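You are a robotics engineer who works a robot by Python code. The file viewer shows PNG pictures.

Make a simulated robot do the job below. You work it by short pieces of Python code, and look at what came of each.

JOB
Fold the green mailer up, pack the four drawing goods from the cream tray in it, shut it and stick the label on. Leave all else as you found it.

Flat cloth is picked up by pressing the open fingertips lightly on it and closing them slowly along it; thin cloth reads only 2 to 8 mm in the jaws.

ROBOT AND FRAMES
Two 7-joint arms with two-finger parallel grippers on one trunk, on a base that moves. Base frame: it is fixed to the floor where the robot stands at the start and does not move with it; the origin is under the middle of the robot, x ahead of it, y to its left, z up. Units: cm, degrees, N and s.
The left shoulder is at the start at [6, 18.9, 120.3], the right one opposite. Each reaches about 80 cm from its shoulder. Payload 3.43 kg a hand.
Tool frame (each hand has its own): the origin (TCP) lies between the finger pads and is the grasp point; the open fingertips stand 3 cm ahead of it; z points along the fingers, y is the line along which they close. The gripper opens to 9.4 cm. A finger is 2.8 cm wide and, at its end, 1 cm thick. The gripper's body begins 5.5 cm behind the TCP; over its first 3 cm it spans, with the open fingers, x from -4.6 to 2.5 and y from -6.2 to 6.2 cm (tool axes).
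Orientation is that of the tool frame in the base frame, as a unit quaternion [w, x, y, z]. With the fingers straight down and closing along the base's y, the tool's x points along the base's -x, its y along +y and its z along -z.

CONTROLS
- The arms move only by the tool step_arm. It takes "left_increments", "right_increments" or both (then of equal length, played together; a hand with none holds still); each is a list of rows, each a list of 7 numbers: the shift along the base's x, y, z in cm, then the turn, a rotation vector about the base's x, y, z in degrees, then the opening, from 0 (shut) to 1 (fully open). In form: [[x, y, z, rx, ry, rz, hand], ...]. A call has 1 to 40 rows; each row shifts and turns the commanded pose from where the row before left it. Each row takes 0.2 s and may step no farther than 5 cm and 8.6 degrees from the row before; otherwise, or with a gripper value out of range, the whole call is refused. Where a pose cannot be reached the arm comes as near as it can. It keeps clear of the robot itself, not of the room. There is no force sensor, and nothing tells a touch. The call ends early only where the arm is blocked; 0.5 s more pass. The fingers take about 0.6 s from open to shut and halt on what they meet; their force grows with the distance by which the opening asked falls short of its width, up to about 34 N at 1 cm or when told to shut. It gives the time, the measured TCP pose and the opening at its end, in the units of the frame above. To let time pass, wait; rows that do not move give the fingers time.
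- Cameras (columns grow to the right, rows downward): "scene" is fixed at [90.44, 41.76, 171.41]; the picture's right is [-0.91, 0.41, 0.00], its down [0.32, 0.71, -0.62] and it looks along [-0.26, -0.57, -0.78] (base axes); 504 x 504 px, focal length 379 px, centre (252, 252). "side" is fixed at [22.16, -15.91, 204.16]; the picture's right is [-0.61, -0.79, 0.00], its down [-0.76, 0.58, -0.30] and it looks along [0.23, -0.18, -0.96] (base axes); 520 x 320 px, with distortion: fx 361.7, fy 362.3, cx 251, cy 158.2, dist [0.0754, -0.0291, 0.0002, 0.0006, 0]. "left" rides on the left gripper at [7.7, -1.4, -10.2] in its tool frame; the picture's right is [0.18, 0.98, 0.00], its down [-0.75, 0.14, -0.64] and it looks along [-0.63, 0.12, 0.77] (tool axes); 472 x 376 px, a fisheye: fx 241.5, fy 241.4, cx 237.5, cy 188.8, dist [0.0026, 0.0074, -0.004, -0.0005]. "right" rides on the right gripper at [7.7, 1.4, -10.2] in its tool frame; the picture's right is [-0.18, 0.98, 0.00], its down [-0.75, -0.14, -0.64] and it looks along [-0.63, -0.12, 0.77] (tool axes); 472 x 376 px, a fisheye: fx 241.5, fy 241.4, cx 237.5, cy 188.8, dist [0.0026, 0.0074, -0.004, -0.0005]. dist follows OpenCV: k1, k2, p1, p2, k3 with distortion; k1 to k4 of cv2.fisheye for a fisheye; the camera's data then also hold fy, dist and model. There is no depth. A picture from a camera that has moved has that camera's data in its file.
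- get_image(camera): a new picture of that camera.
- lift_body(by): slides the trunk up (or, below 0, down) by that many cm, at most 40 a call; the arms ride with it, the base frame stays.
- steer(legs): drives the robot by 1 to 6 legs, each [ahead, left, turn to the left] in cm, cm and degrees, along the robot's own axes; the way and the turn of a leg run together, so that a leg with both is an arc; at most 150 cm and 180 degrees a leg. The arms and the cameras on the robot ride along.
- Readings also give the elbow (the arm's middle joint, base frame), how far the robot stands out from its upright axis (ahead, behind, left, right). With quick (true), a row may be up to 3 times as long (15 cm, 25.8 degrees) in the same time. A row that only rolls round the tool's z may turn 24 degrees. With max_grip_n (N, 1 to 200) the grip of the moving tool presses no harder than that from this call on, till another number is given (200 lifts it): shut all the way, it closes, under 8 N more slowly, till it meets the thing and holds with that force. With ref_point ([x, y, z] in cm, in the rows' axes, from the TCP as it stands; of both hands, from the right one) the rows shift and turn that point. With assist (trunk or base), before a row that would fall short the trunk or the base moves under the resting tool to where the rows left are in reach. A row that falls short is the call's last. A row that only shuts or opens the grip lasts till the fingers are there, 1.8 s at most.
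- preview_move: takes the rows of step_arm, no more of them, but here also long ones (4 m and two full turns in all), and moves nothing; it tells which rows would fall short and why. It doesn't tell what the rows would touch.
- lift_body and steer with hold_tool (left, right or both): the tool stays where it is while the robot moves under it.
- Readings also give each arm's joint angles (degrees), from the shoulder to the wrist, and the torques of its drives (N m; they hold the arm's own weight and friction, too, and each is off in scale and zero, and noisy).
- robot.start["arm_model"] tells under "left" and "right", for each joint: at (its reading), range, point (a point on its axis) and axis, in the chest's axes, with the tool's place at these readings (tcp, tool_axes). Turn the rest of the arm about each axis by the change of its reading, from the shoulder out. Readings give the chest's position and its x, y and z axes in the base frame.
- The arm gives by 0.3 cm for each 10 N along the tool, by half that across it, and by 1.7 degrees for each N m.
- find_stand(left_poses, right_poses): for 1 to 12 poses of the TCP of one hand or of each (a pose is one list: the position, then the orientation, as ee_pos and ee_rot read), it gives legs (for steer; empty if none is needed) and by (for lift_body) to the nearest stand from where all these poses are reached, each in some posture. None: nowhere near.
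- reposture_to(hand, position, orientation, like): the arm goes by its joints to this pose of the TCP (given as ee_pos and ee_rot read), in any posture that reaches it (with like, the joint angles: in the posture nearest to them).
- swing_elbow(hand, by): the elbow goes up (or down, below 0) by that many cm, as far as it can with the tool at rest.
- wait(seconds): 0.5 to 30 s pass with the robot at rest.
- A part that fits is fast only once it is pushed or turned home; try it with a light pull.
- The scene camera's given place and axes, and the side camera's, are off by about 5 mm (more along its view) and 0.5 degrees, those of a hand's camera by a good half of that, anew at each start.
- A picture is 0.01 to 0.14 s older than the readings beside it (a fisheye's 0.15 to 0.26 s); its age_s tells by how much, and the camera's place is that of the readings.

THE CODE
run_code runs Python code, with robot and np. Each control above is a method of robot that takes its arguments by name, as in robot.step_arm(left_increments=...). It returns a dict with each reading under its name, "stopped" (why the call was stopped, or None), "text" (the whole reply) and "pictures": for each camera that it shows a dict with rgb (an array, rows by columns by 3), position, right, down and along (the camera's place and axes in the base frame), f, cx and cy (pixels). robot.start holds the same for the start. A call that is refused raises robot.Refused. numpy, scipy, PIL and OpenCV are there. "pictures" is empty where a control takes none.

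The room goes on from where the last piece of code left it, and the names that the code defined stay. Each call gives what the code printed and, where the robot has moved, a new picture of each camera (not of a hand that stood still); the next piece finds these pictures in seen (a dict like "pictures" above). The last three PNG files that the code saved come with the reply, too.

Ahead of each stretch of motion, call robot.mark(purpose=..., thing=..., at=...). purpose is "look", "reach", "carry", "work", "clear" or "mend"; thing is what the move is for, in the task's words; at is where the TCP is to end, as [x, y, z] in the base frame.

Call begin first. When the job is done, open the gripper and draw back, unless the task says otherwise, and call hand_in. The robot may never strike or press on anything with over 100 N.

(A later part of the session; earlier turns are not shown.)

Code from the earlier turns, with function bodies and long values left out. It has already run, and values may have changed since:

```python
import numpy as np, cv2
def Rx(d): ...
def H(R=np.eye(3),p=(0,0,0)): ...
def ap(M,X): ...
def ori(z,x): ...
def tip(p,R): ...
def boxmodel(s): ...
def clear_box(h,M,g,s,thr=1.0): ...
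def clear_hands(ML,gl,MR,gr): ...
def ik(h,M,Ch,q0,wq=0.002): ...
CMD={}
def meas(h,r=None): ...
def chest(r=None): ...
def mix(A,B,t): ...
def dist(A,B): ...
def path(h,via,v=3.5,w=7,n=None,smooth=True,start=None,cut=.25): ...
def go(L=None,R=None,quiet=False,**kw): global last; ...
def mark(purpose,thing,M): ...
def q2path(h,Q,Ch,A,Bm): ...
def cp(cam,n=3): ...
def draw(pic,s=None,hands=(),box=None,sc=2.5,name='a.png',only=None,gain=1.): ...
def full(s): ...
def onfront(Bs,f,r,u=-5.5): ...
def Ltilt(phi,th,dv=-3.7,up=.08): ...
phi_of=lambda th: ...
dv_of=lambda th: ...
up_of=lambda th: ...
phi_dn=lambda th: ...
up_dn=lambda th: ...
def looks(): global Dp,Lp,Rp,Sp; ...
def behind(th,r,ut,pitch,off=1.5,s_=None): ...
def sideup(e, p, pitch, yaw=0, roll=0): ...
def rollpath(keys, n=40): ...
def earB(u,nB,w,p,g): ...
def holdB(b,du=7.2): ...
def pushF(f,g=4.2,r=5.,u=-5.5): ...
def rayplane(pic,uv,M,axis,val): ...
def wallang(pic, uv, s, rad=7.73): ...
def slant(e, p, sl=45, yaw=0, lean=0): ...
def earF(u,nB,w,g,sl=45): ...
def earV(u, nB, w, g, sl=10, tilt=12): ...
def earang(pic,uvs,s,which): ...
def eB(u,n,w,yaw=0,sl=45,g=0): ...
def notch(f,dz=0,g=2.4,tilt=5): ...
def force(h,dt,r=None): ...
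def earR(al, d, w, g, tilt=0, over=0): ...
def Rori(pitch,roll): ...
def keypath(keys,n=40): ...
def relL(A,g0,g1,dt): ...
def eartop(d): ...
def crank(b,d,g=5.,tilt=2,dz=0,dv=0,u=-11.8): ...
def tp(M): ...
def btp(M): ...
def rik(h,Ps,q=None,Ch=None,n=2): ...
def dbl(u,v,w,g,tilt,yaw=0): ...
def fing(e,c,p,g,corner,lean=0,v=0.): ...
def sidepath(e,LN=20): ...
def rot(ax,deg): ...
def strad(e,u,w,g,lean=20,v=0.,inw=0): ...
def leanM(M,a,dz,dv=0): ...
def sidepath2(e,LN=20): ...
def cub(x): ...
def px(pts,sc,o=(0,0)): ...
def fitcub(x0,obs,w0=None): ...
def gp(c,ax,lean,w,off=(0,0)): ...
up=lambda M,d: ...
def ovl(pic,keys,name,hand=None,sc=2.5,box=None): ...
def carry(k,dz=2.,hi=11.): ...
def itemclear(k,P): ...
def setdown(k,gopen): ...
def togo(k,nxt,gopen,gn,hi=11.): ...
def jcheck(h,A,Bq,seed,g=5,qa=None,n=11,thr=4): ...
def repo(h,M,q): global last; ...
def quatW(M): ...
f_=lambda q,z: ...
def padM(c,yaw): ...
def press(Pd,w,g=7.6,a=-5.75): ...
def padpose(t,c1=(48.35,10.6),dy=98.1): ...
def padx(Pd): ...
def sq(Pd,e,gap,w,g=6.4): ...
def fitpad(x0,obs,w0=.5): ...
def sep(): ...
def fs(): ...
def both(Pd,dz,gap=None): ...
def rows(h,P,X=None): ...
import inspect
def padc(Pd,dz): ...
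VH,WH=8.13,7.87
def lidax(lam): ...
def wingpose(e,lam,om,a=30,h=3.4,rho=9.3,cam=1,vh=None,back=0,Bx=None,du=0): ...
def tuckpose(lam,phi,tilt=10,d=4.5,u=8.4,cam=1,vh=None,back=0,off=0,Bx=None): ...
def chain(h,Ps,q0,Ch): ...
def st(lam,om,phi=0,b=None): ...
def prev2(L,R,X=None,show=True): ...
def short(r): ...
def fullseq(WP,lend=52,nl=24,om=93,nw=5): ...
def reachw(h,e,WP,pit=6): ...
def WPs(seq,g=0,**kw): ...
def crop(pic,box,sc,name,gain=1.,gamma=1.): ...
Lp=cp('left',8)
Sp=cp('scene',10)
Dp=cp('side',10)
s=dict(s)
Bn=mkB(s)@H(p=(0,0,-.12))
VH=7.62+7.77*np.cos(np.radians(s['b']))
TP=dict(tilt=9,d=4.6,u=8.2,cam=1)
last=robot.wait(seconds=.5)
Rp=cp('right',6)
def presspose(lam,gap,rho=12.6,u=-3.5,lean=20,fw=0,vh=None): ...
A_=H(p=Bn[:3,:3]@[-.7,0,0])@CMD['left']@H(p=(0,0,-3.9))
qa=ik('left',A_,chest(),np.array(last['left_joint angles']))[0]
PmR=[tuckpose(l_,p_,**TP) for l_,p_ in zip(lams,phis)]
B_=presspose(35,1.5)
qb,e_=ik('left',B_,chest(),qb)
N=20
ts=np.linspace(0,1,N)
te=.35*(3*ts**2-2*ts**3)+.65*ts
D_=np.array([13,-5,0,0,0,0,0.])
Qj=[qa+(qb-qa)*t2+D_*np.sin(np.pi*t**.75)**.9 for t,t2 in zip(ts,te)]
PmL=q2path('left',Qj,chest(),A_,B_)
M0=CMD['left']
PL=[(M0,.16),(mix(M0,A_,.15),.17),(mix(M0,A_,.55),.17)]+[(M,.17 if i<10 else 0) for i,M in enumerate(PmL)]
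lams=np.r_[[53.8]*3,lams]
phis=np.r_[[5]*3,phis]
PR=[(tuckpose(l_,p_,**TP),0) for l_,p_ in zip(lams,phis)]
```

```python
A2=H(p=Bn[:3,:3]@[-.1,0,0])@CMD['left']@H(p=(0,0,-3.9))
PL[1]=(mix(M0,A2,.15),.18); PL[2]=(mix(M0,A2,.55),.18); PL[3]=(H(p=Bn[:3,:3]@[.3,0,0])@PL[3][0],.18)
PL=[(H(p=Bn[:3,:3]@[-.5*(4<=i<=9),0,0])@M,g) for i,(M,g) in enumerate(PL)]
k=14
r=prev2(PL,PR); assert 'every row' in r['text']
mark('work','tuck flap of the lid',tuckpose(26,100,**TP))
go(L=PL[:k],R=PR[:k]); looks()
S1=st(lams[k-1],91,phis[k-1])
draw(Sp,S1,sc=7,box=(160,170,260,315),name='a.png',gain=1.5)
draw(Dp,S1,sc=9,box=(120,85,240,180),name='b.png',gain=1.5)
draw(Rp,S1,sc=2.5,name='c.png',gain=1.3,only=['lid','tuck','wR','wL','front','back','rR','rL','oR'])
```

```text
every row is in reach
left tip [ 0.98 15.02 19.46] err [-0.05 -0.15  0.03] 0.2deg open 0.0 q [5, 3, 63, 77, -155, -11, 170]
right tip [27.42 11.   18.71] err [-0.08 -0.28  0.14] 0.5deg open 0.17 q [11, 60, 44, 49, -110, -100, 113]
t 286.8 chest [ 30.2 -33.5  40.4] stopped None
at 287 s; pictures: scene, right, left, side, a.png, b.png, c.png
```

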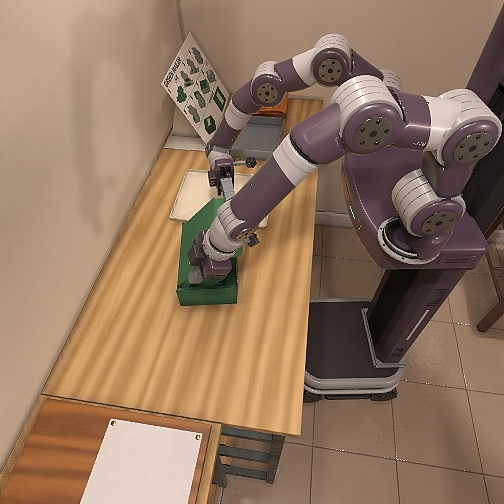

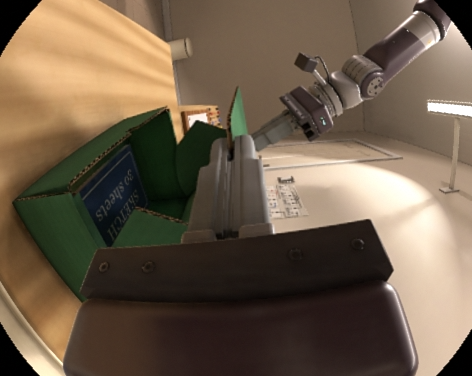

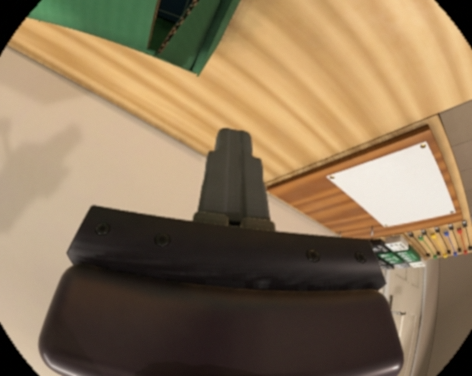

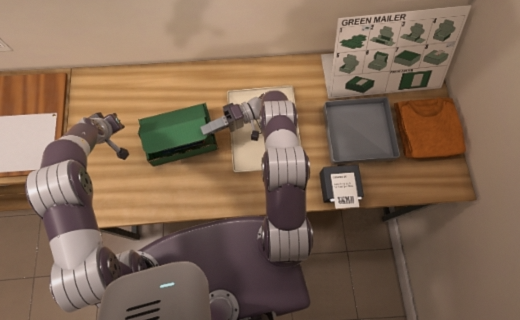

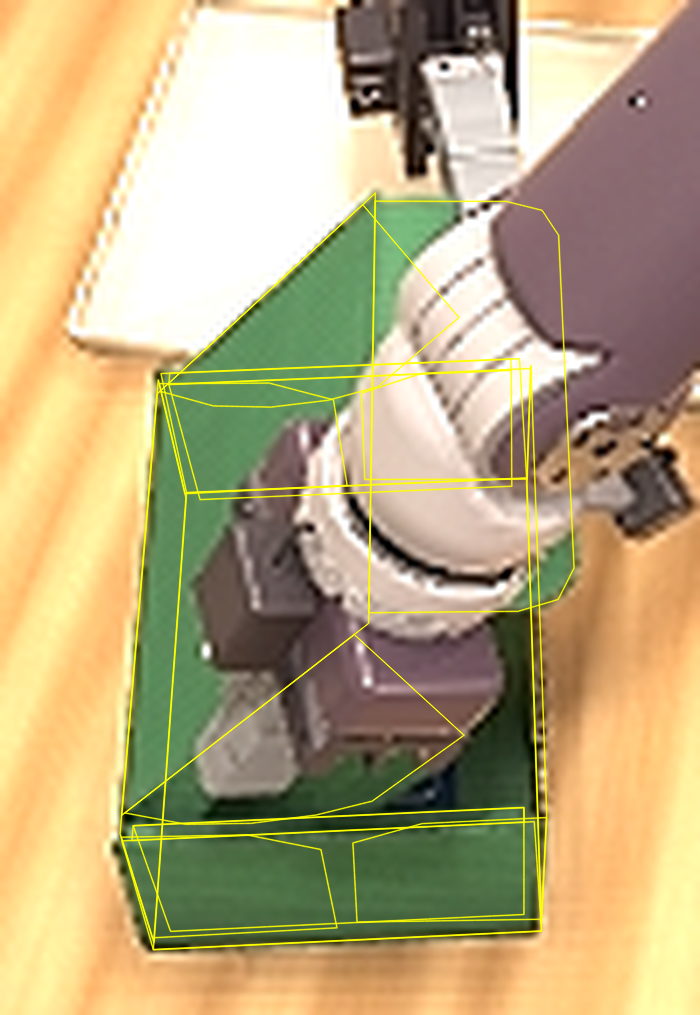

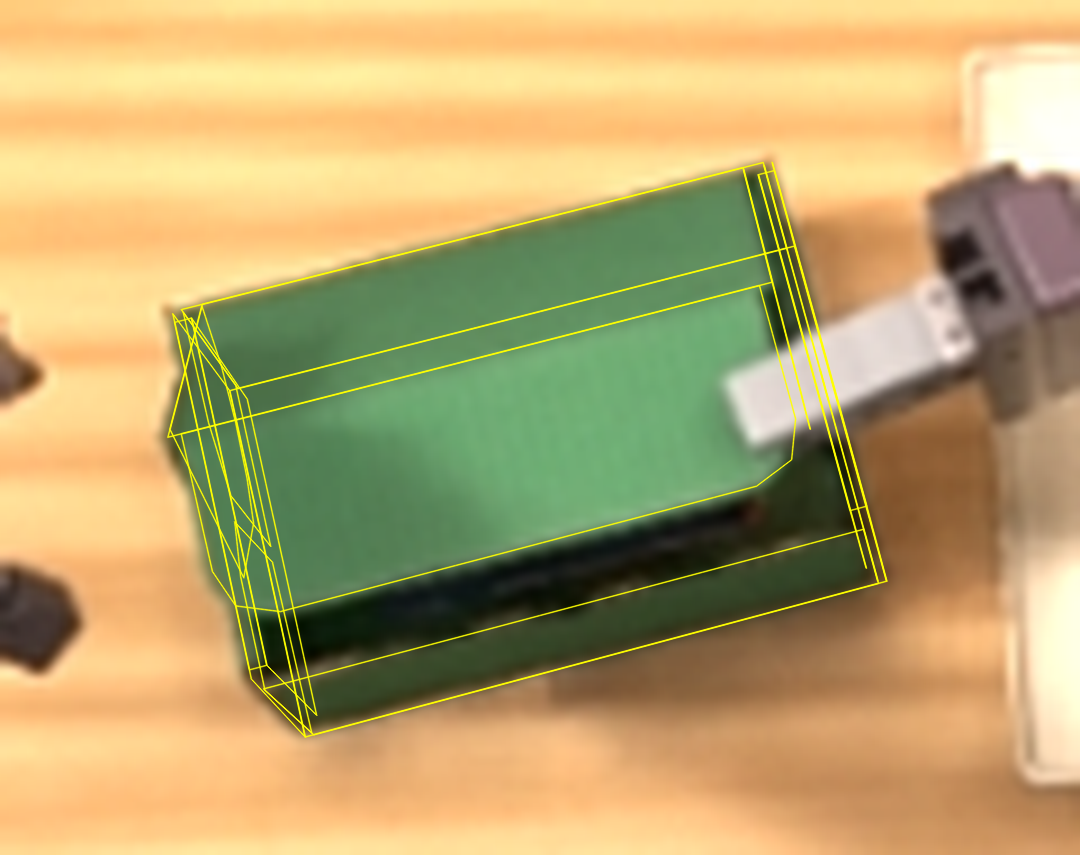

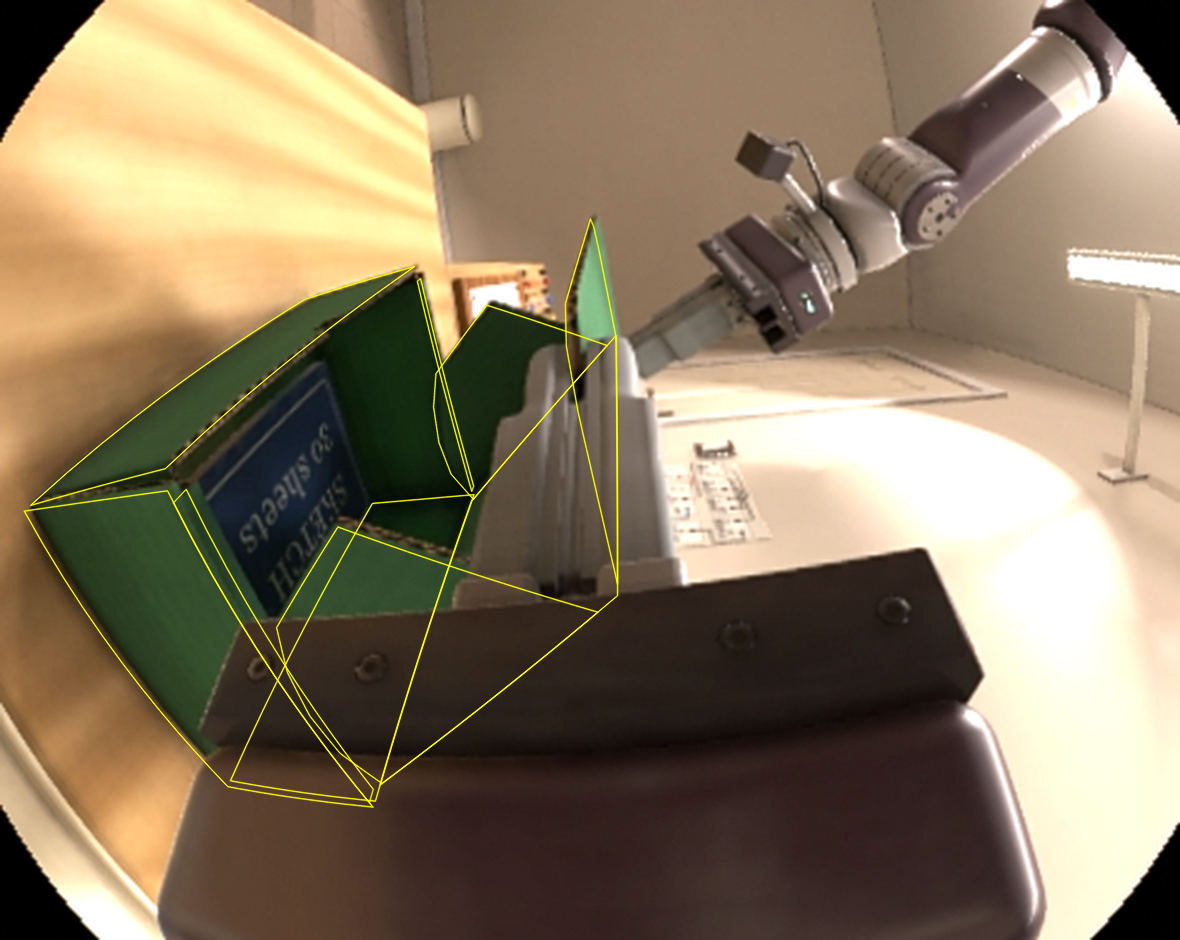

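```python
r=prev2(PL[k:],PR[k:]); assert 'every row' in r['text']
go(L=PL[k:],R=PR[k:]); looks()
S1=st(35,91,98)
draw(Lp,S1,sc=2.5,name='a.png',gain=1.3,only=['lid','tuck','front','back','rR','rL'])
draw(Dp,S1,sc=9,box=(120,85,240,180),name='b.png',gain=1.5)
draw(Rp,S1,sc=5,box=(100,40,320,250),name='c.png',gain=1.5,only=['lid','tuck','wR','front','rR','oR'])
```

```text
every row is in reach
left tip [14.54 15.58 16.75] err [-0.16 -0.22  0.07] 0.3deg open 0.0 q [-4, 27, 47, 62, -152, -46, 166]
right tip [27.37 11.47 12.49] err [-0.05 -0.21  0.17] 0.4deg open 0.2 q [12, 61, 53, 39, -109, -91, 53]
t 289.6 chest [ 30.2 -33.5  40.4] stopped None
at 290 s; pictures: scene, right, left, side, a.png, b.png, c.png
```

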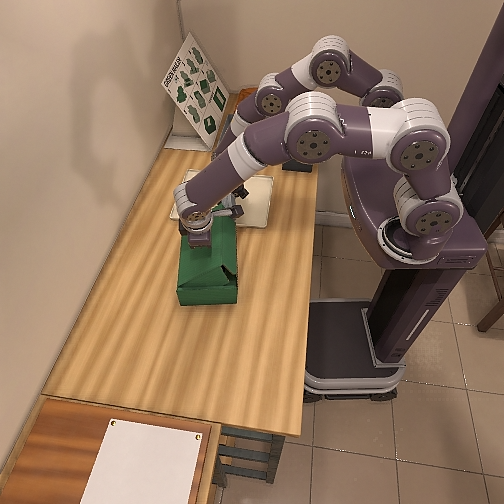

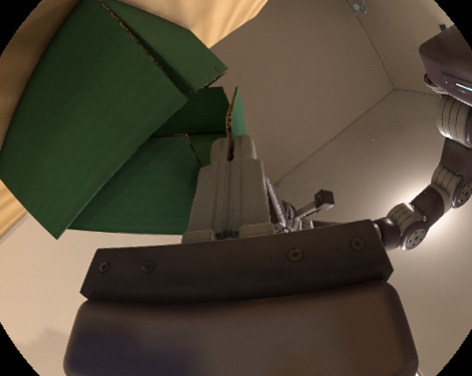

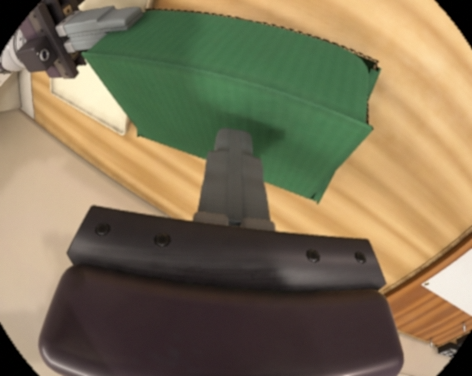

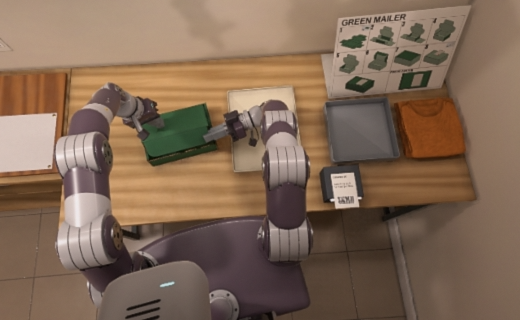

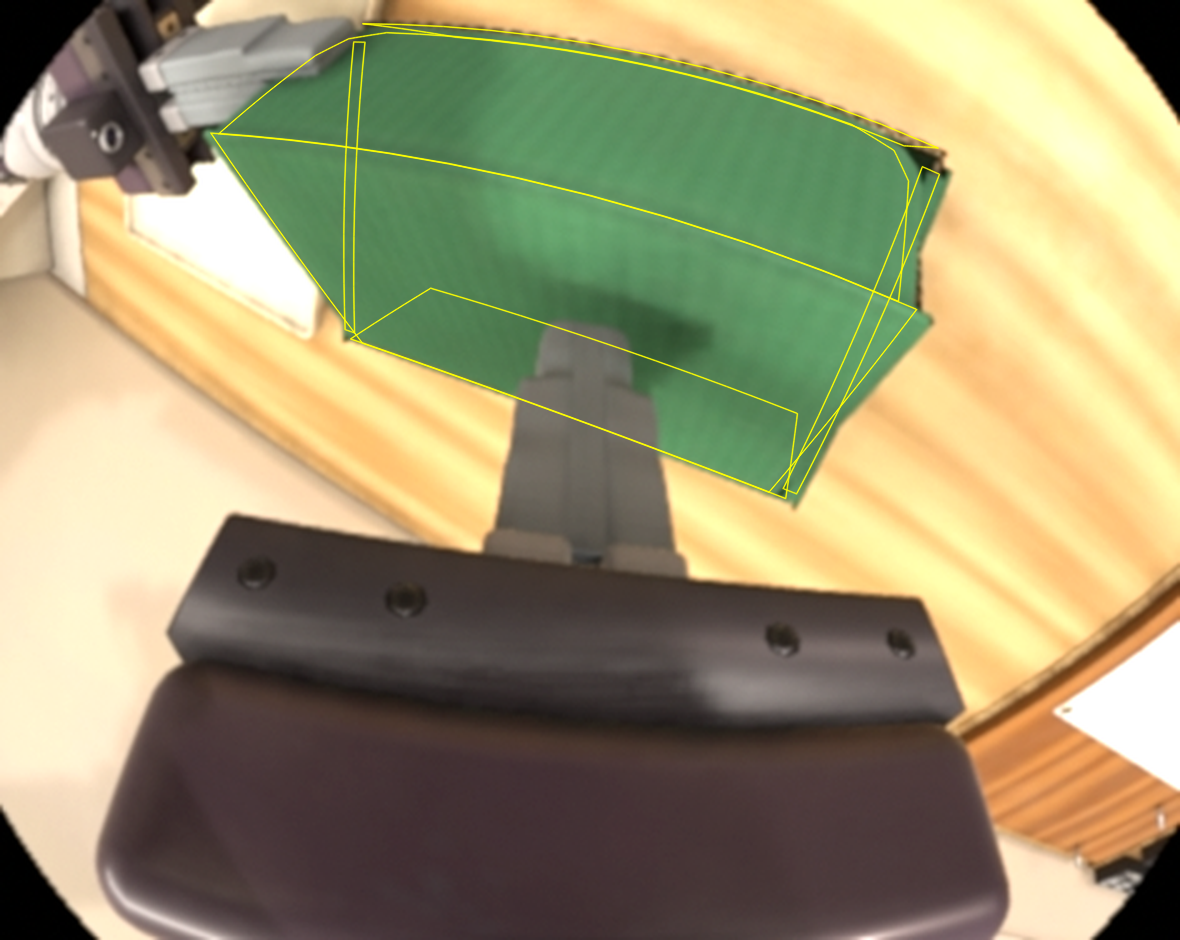

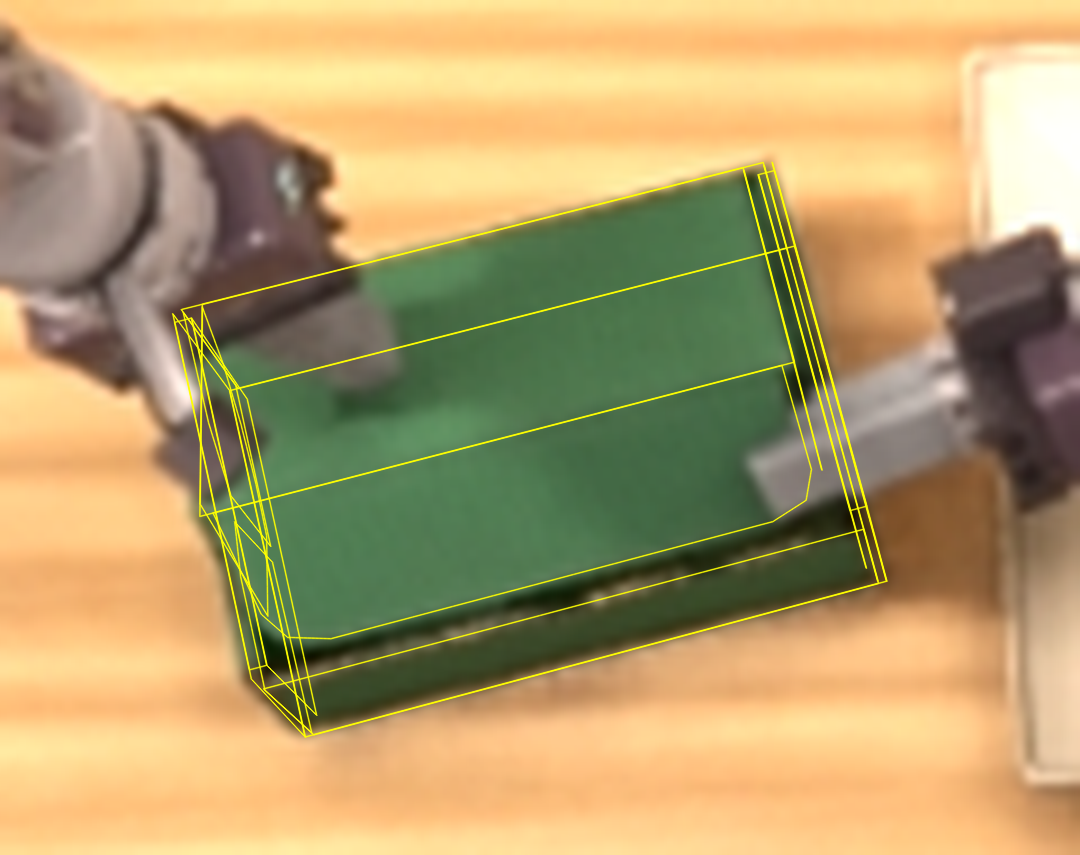

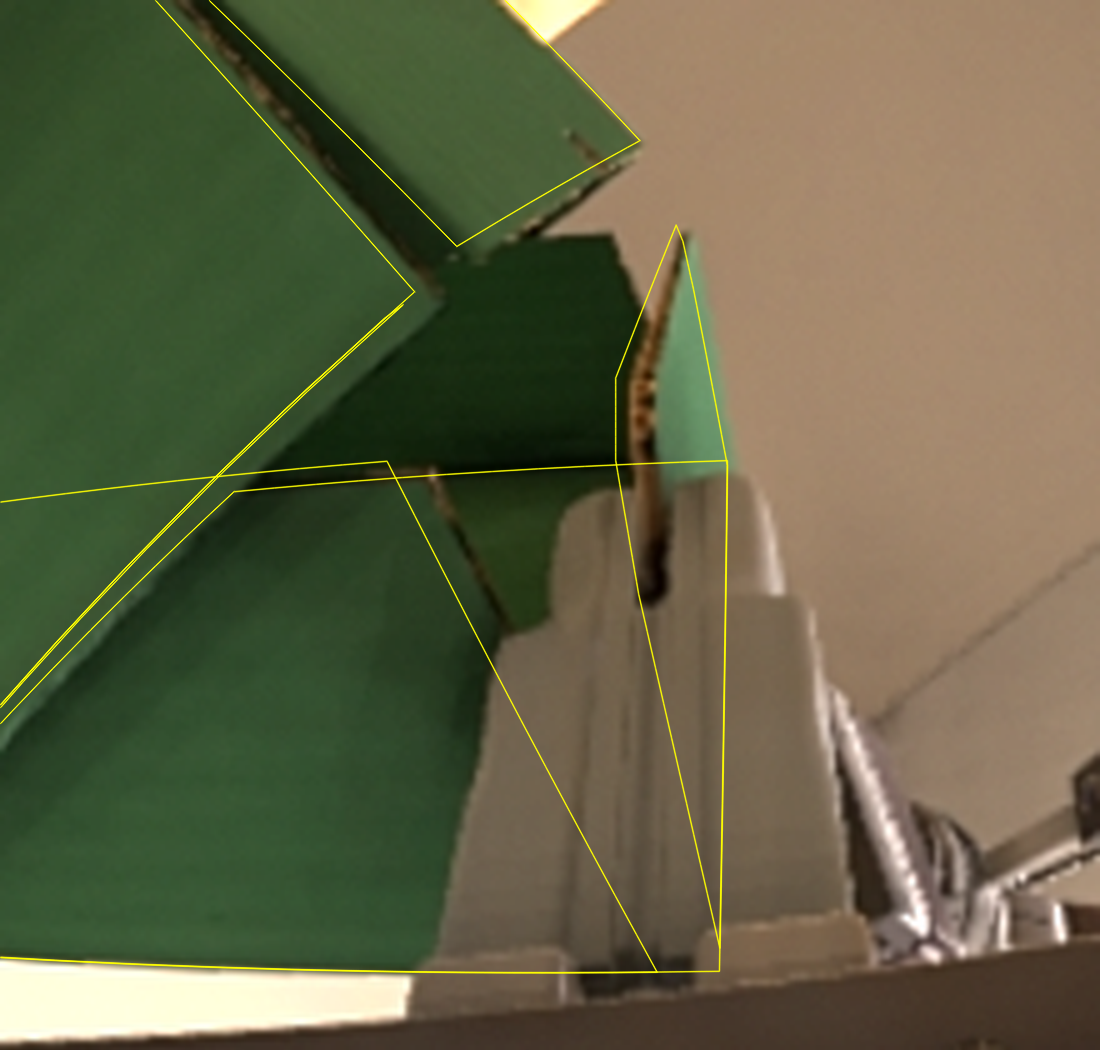

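```python
Rp=cp('right',8); Lp=cp('left',8); Sp=cp('scene',8)
crop(Lp,(130,0,400,110),5,'a.png',1.2,.8)
crop(Rp,(160,55,260,175),9,'b.png',1.3,.7)
draw(Sp,st(35,91,98),sc=14,box=(200,245,255,310),name='c.png',gain=1.7,only=['lid','tuck','front','rL','wL'])
```

```text
at 290 s; pictures: a.png, b.png, c.png
```

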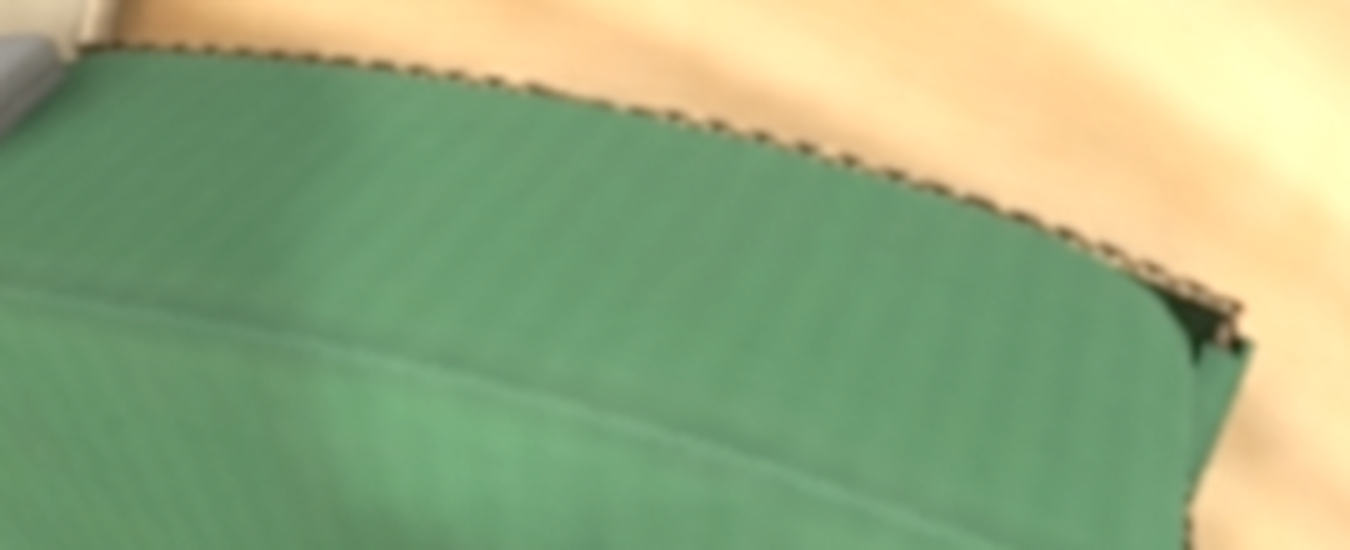

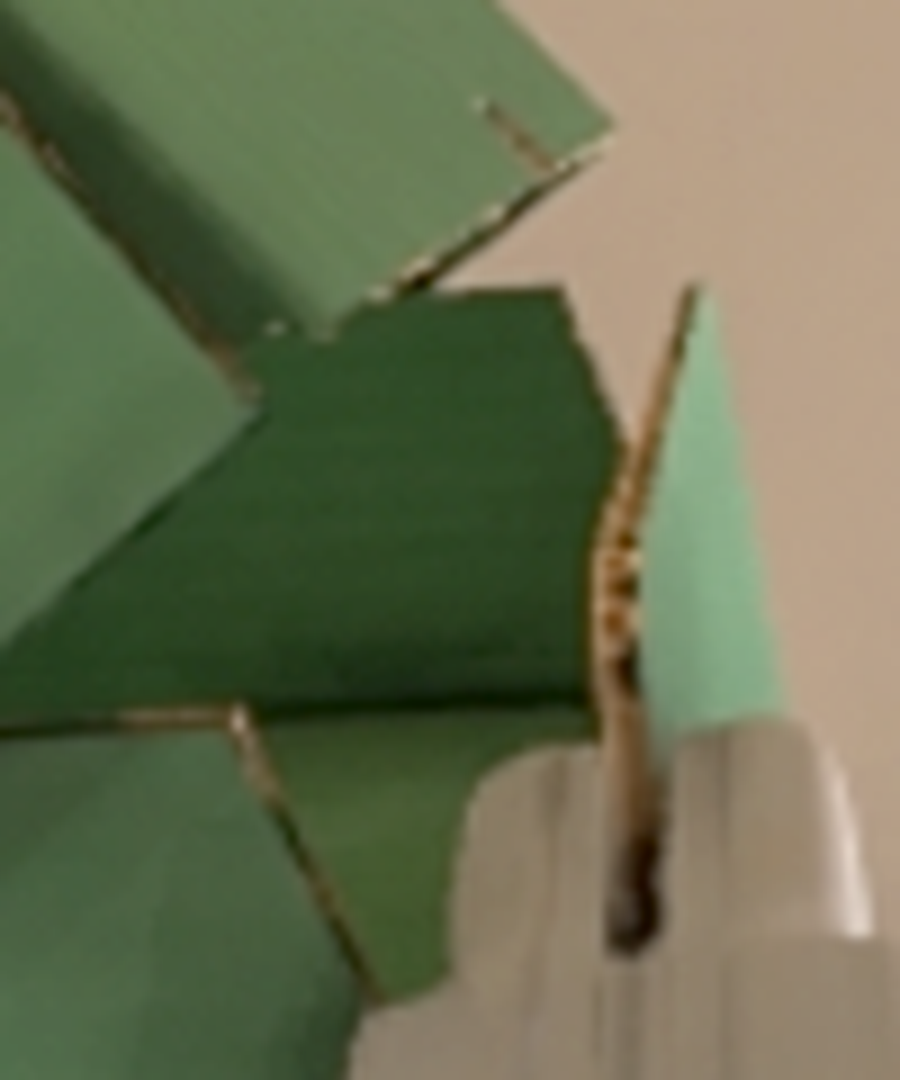

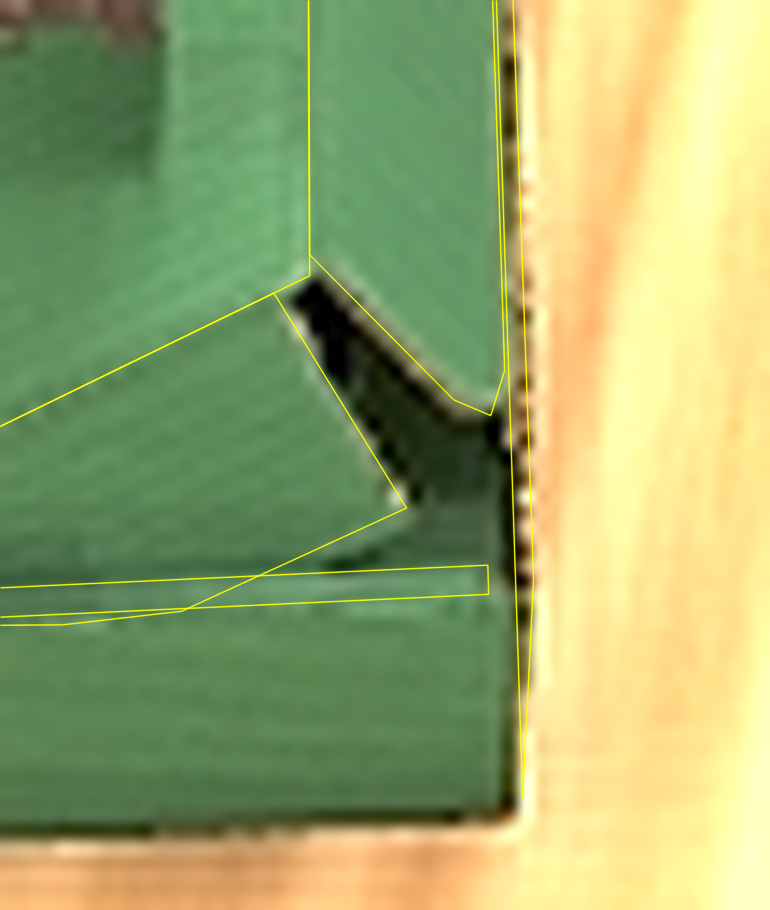

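```python
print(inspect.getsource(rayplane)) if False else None
def onplane(pic,uv,M,axis,val):
    return rayplane(pic,uv,M,axis,val)
MR=meas('right'); Mi=np.linalg.inv(MR)
for uw in (10.5,10.7,10.9):
    P_=np.array([rayplane(Rp,p,Bn,0,uw) for p in px([(238,715),(300,838),(378,998),(120,718)],9,(160,55))]); P_=P_.reshape(-1,3)
    print(uw,P_.round(2).tolist(), ap(Mi@Bn,P_).round(2).tolist())
print('tuck tip', np.array([rayplane(Rp,p,Bn,0,u_) for p,u_ in zip(px([(697,285),(618,560)],9,(160,55)),(-8.3,8.3))]).round(2).tolist())
print('wall top', np.array([rayplane(Rp,p,Bn,0,u_) for p,u_ in zip(px([(612,140),(330,338)],9,(160,55)),(-11.47,11.47))]).round(2).tolist())
print('rim front', np.array([rayplane(Rp,p,Bn,0,11.6) for p in px([(262,405)],9,(160,55))]).round(2).tolist())
print(ap(np.linalg.inv(Bn),boxmodel(st(35,91,98))['wR'][1]).round(2).tolist(), btp(MR))
```

```text
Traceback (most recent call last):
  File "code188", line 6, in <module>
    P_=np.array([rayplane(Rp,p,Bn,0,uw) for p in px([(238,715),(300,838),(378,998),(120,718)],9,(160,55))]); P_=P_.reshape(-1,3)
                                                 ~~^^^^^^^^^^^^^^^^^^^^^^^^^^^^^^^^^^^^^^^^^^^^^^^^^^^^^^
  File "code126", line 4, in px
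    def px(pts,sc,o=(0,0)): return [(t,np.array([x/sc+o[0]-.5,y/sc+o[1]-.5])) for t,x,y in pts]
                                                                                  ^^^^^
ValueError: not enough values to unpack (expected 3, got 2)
at 290 s; pictures: none, as the robot has not moved
```

```python
def zp(pts,sc,o=(0,0)): return [np.array([x/sc+o[0]-.5,y/sc+o[1]-.5]) for x,y in pts]
print(rayplane(Rp,np.array([200.,140]),Bn,0,10.6))
MR=meas('right'); Mi=np.linalg.inv(MR)
for uw in (10.5,10.7,10.9):
    P_=np.array([rayplane(Rp,p,Bn,0,uw) for p in zp([(238,715),(300,838),(378,998),(120,718)],9,(160,55))]); P_=P_.reshape(-1,3)
    print(uw,P_.round(2).tolist(), ap(Mi@Bn,P_).round(2).tolist())
print('tuck tip', np.array([rayplane(Rp,p,Bn,0,u_) for p,u_ in zip(zp([(697,285),(618,560)],9,(160,55)),(-8.3,8.3))]).round(2).tolist())
print('wall top', np.array([rayplane(Rp,p,Bn,0,u_) for p,u_ in zip(zp([(612,140),(330,338)],9,(160,55)),(-11.47,11.47))]).round(2).tolist())
print('rim front', np.array([rayplane(Rp,p,Bn,0,11.6) for p in zp([(262,405)],9,(160,55))]).round(2).tolist())
print(ap(np.linalg.inv(Bn),boxmodel(st(35,91,98))['wR'][1]).round(2).tolist(), btp(MR))
```

```text
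[10.6        -6.47763242 10.10798457]
10.5 [[10.5, -6.08, 9.4], [10.5, -5.85, 10.21], [10.5, -5.53, 11.28], [10.5, -5.51, 8.96]] [[2.76, -2.05, 1.02], [1.96, -1.88, 0.89], [0.87, -1.67, 0.72], [2.89, -2.75, 1.04]]
10.7 [[10.7, -6.16, 9.38], [10.7, -5.94, 10.17], [10.7, -5.62, 11.23], [10.7, -5.6, 8.95]] [[2.85, -1.98, 0.83], [2.06, -1.82, 0.7], [0.99, -1.62, 0.53], [2.97, -2.68, 0.85]]
10.9 [[10.9, -6.24, 9.37], [10.9, -6.02, 10.14], [10.9, -5.71, 11.18], [10.9, -5.69, 8.94]] [[2.93, -1.92, 0.64], [2.15, -1.76, 0.52], [1.1, -1.56, 0.35], [3.06, -2.6, 0.66]]
tuck tip [[-8.3, -7.81, 10.45], [8.3, -7.92, 10.39]]
wall top [[-11.47, -7.88, 8.1], [11.47, -8.18, 8.11]]
rim front [[11.6, -7.72, 8.15]]
[[10.66, 7.54, 8.01], [10.62, 5.68, 6.58], [10.59, 3.37, 5.88], [10.56, 0.89, 5.66], [10.54, -1.38, 5.91], [10.54, -5.8, 9.0], [10.66, -3.84, 15.98]] [ 8.11 -6.78 12.49]
at 290 s; pictures: none, as the robot has not moved
```

```python
tqL=np.array(last['left_joint torques']); tqR=np.array(last['right_joint torques'])
PP=dict(rho=5.8,u=-2.)
P=path('left',[presspose(35,1.3,rho=7.5,u=-2.3),presspose(35,.55,**PP)],n=6)
S1=st(35,91,98)
print([sorted(clear_box('left',M if not isinstance(M,tuple) else M[0],0,S1,2.5),key=lambda c:c[2])[:1] for M in P])
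mark('reach','lid of the mailer',presspose(35,0,**PP))
go(L=P); tqL=np.array(last['left_joint torques']); tqR=np.array(last['right_joint torques'])
go(L=[presspose(35,.25,**PP),presspose(35,0,**PP)]); fs(); looks()
draw(Rp,S1,sc=4,box=(0,0,320,260),name='c.png',gain=1.5,only=['lid','tuck','wR','front','rR','oR'],hands=[('left',meas('left'),0)])
draw(Sp,S1,sc=8,box=(165,190,255,310),name='a.png',gain=1.7,only=['lid','tuck','front','rL','wL','back'])
```

```text
[[('f+', 'lid', 1.6)], [('f+', 'lid', 1.6)], [('f+', 'lid', 1.5)], [('f+', 'lid', 1.3)], [('f+', 'lid', 1.0)], [('f+', 'lid', 0.7)]]
left tip [14.86 20.9  11.95] err [-0.34 -0.12 -0.05] 0.2deg open 0.0 q [-5, 46, 38, 48, -153, -49, 169]
t 291.2 chest [ 30.3 -33.5  40.3] stopped None
Traceback (most recent call last):
  File "code190", line 8, in <module>
    go(L=[presspose(35,.25,**PP),presspose(35,0,**PP)]); fs(); looks()
    ~~^^^^^^^^^^^^^^^^^^^^^^^^^^^^^^^^^^^^^^^^^^^^^^^^^
ValueError: too many values to unpack (expected 2)
at 292 s; pictures: scene, left, side
```

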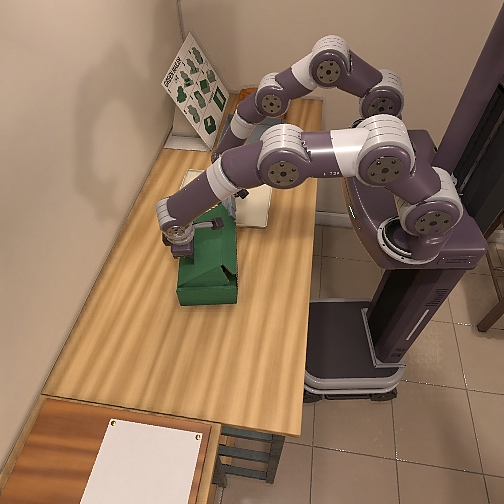

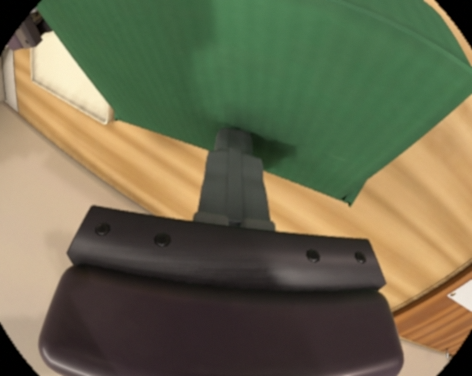

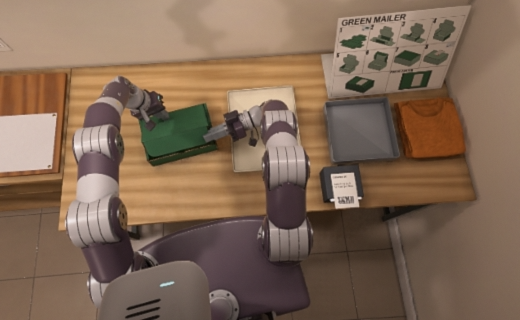

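```python
mark('work','lid of the mailer',presspose(35,-.15,**PP))
go(L=[(presspose(35,g_,**PP),0) for g_ in (.25,0,-.15)]); fs(); looks()
print(btp(meas('left')),btp(CMD['left']),btp(meas('right')),btp(CMD['right']))
draw(Rp,S1,sc=4,box=(0,0,320,260),name='c.png',gain=1.5,only=['lid','tuck','wR','front','rR','oR'])
draw(Sp,S1,sc=8,box=(165,190,255,310),name='a.png',gain=1.7,only=['lid','tuck','front','rL','wL','back'])
```

```text
left tip [15.11 20.39 11.29] err [-0.18 -0.25 -0.14] 0.5deg open 0.0 q [-5, 45, 40, 49, -152, -47, 168]
t 293.2 chest [ 30.4 -33.5  40.3] stopped None
sep 15.27 F [  2.1  -0.6 -12.3] [-3.6  4.   1.4]
[-2.21  4.33 11.29] [-2.    4.52 11.43] [ 8.21 -6.83 12.33] [ 8.2  -6.59 12.32]
at 293 s; pictures: scene, side, c.png, a.png
```

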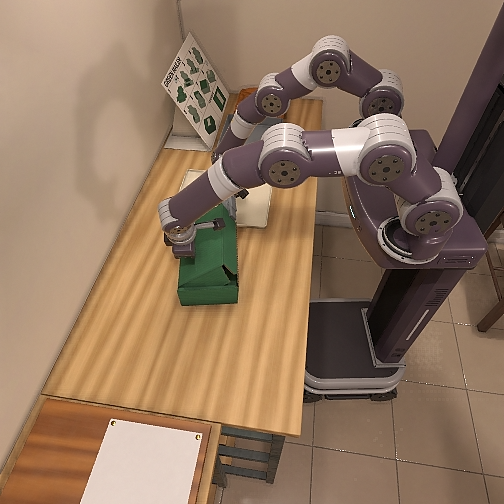

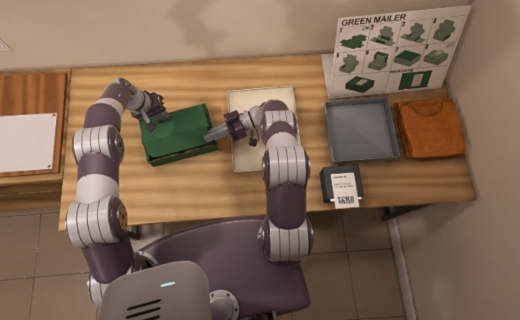

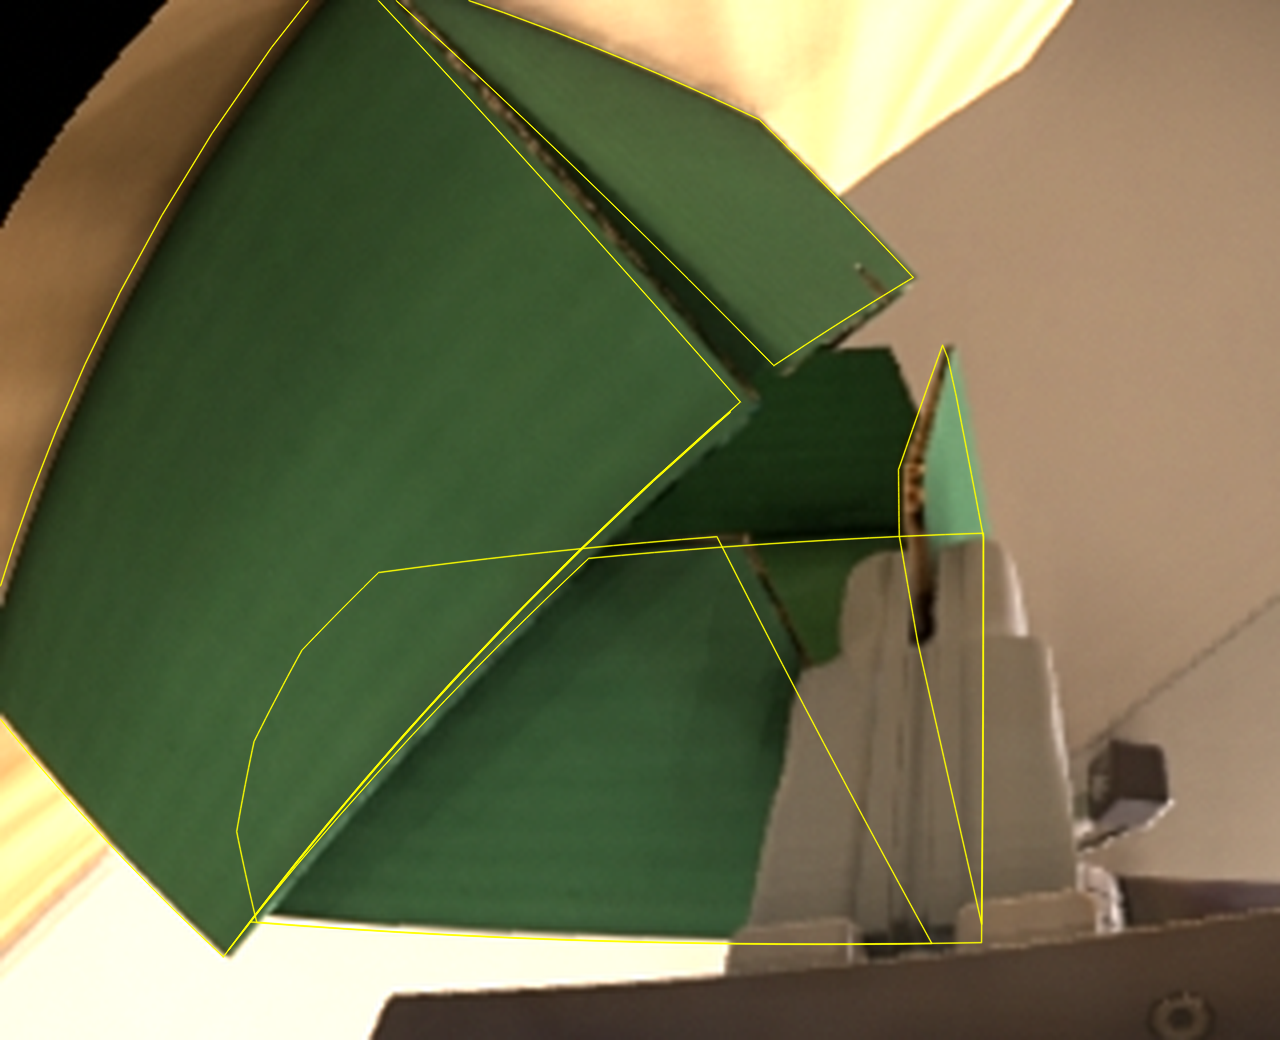

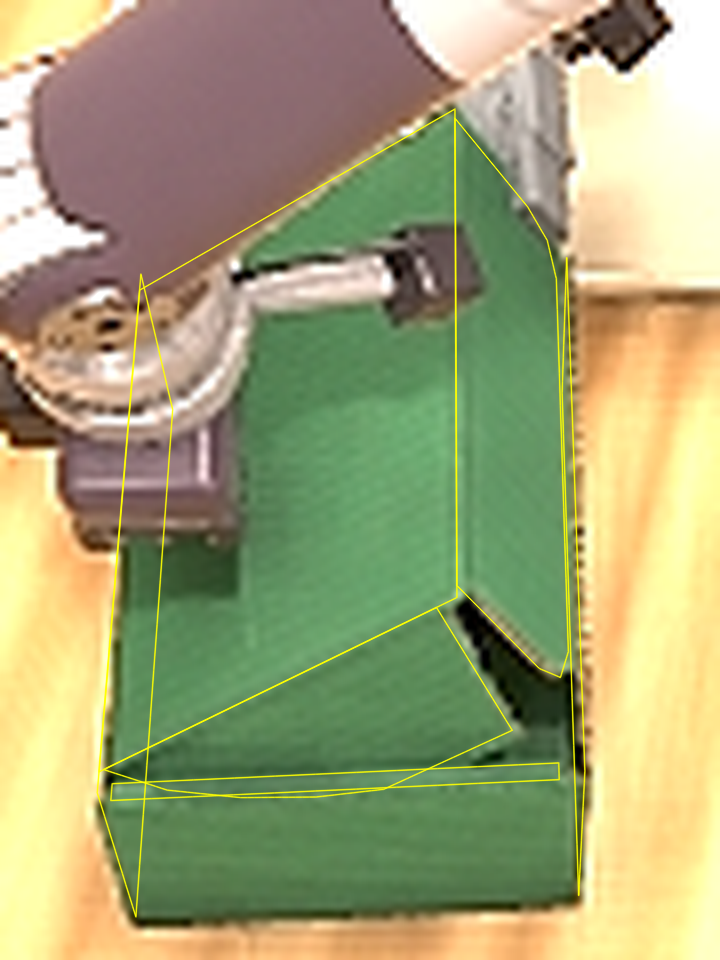

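```python
sq_=[(35,98,.15,-.25),(34.5,98.5,.4,-.27),(33.5,99,.62,-.27),(32.5,99.5,.72,-.27),(32,99.5,.72,-.27)]
PL=[(presspose(l_,g_,**PP,vh=VH+d_),0) for l_,p_,d_,g_ in sq_]; PR=[(tuckpose(l_,p_,**TP,vh=VH+d_),0) for l_,p_,d_,g_ in sq_]
go(L=PL,R=PR); fs(); Rp=cp('right',8); Lp=cp('left',4); Sp=cp('scene',8); Dp=cp('side',8)
print(btp(meas('left')),btp(CMD['left']),btp(meas('right')),btp(CMD['right']))
S1=st(32,91,99.5,b=84.5)
draw(Rp,S1,sc=4,box=(0,0,320,260),name='c.png',gain=1.5,only=['lid','tuck','wR','front','rR','oR'])
crop(Sp,(165,190,255,310),8,'a.png',1.3,.8)
crop(Rp,(160,55,260,175),9,'b.png',1.3,.7)
```

```text
left tip [14.98 20.71 11.11] err [-0.21 -0.38  0.02] 0.2deg open 0.0 q [-5, 48, 38, 47, -153, -48, 169]
right tip [27.48 11.98 11.64] err [ 0.17 -0.29  0.13] 0.4deg open 0.21 q [12, 64, 52, 37, -109, -90, 49]
t 294.6 chest [ 30.2 -33.7  40.4] stopped None
sep 15.25 F [  2.    2.6 -11.5] [-2.8  1.4  3.2]
[-2.28  4.67 11.11] [-2.    5.01 11.09] [ 8.32 -6.3  11.64] [ 8.2  -5.97 11.52]
at 295 s; pictures: scene, right, left, side, c.png, a.png, b.png
```

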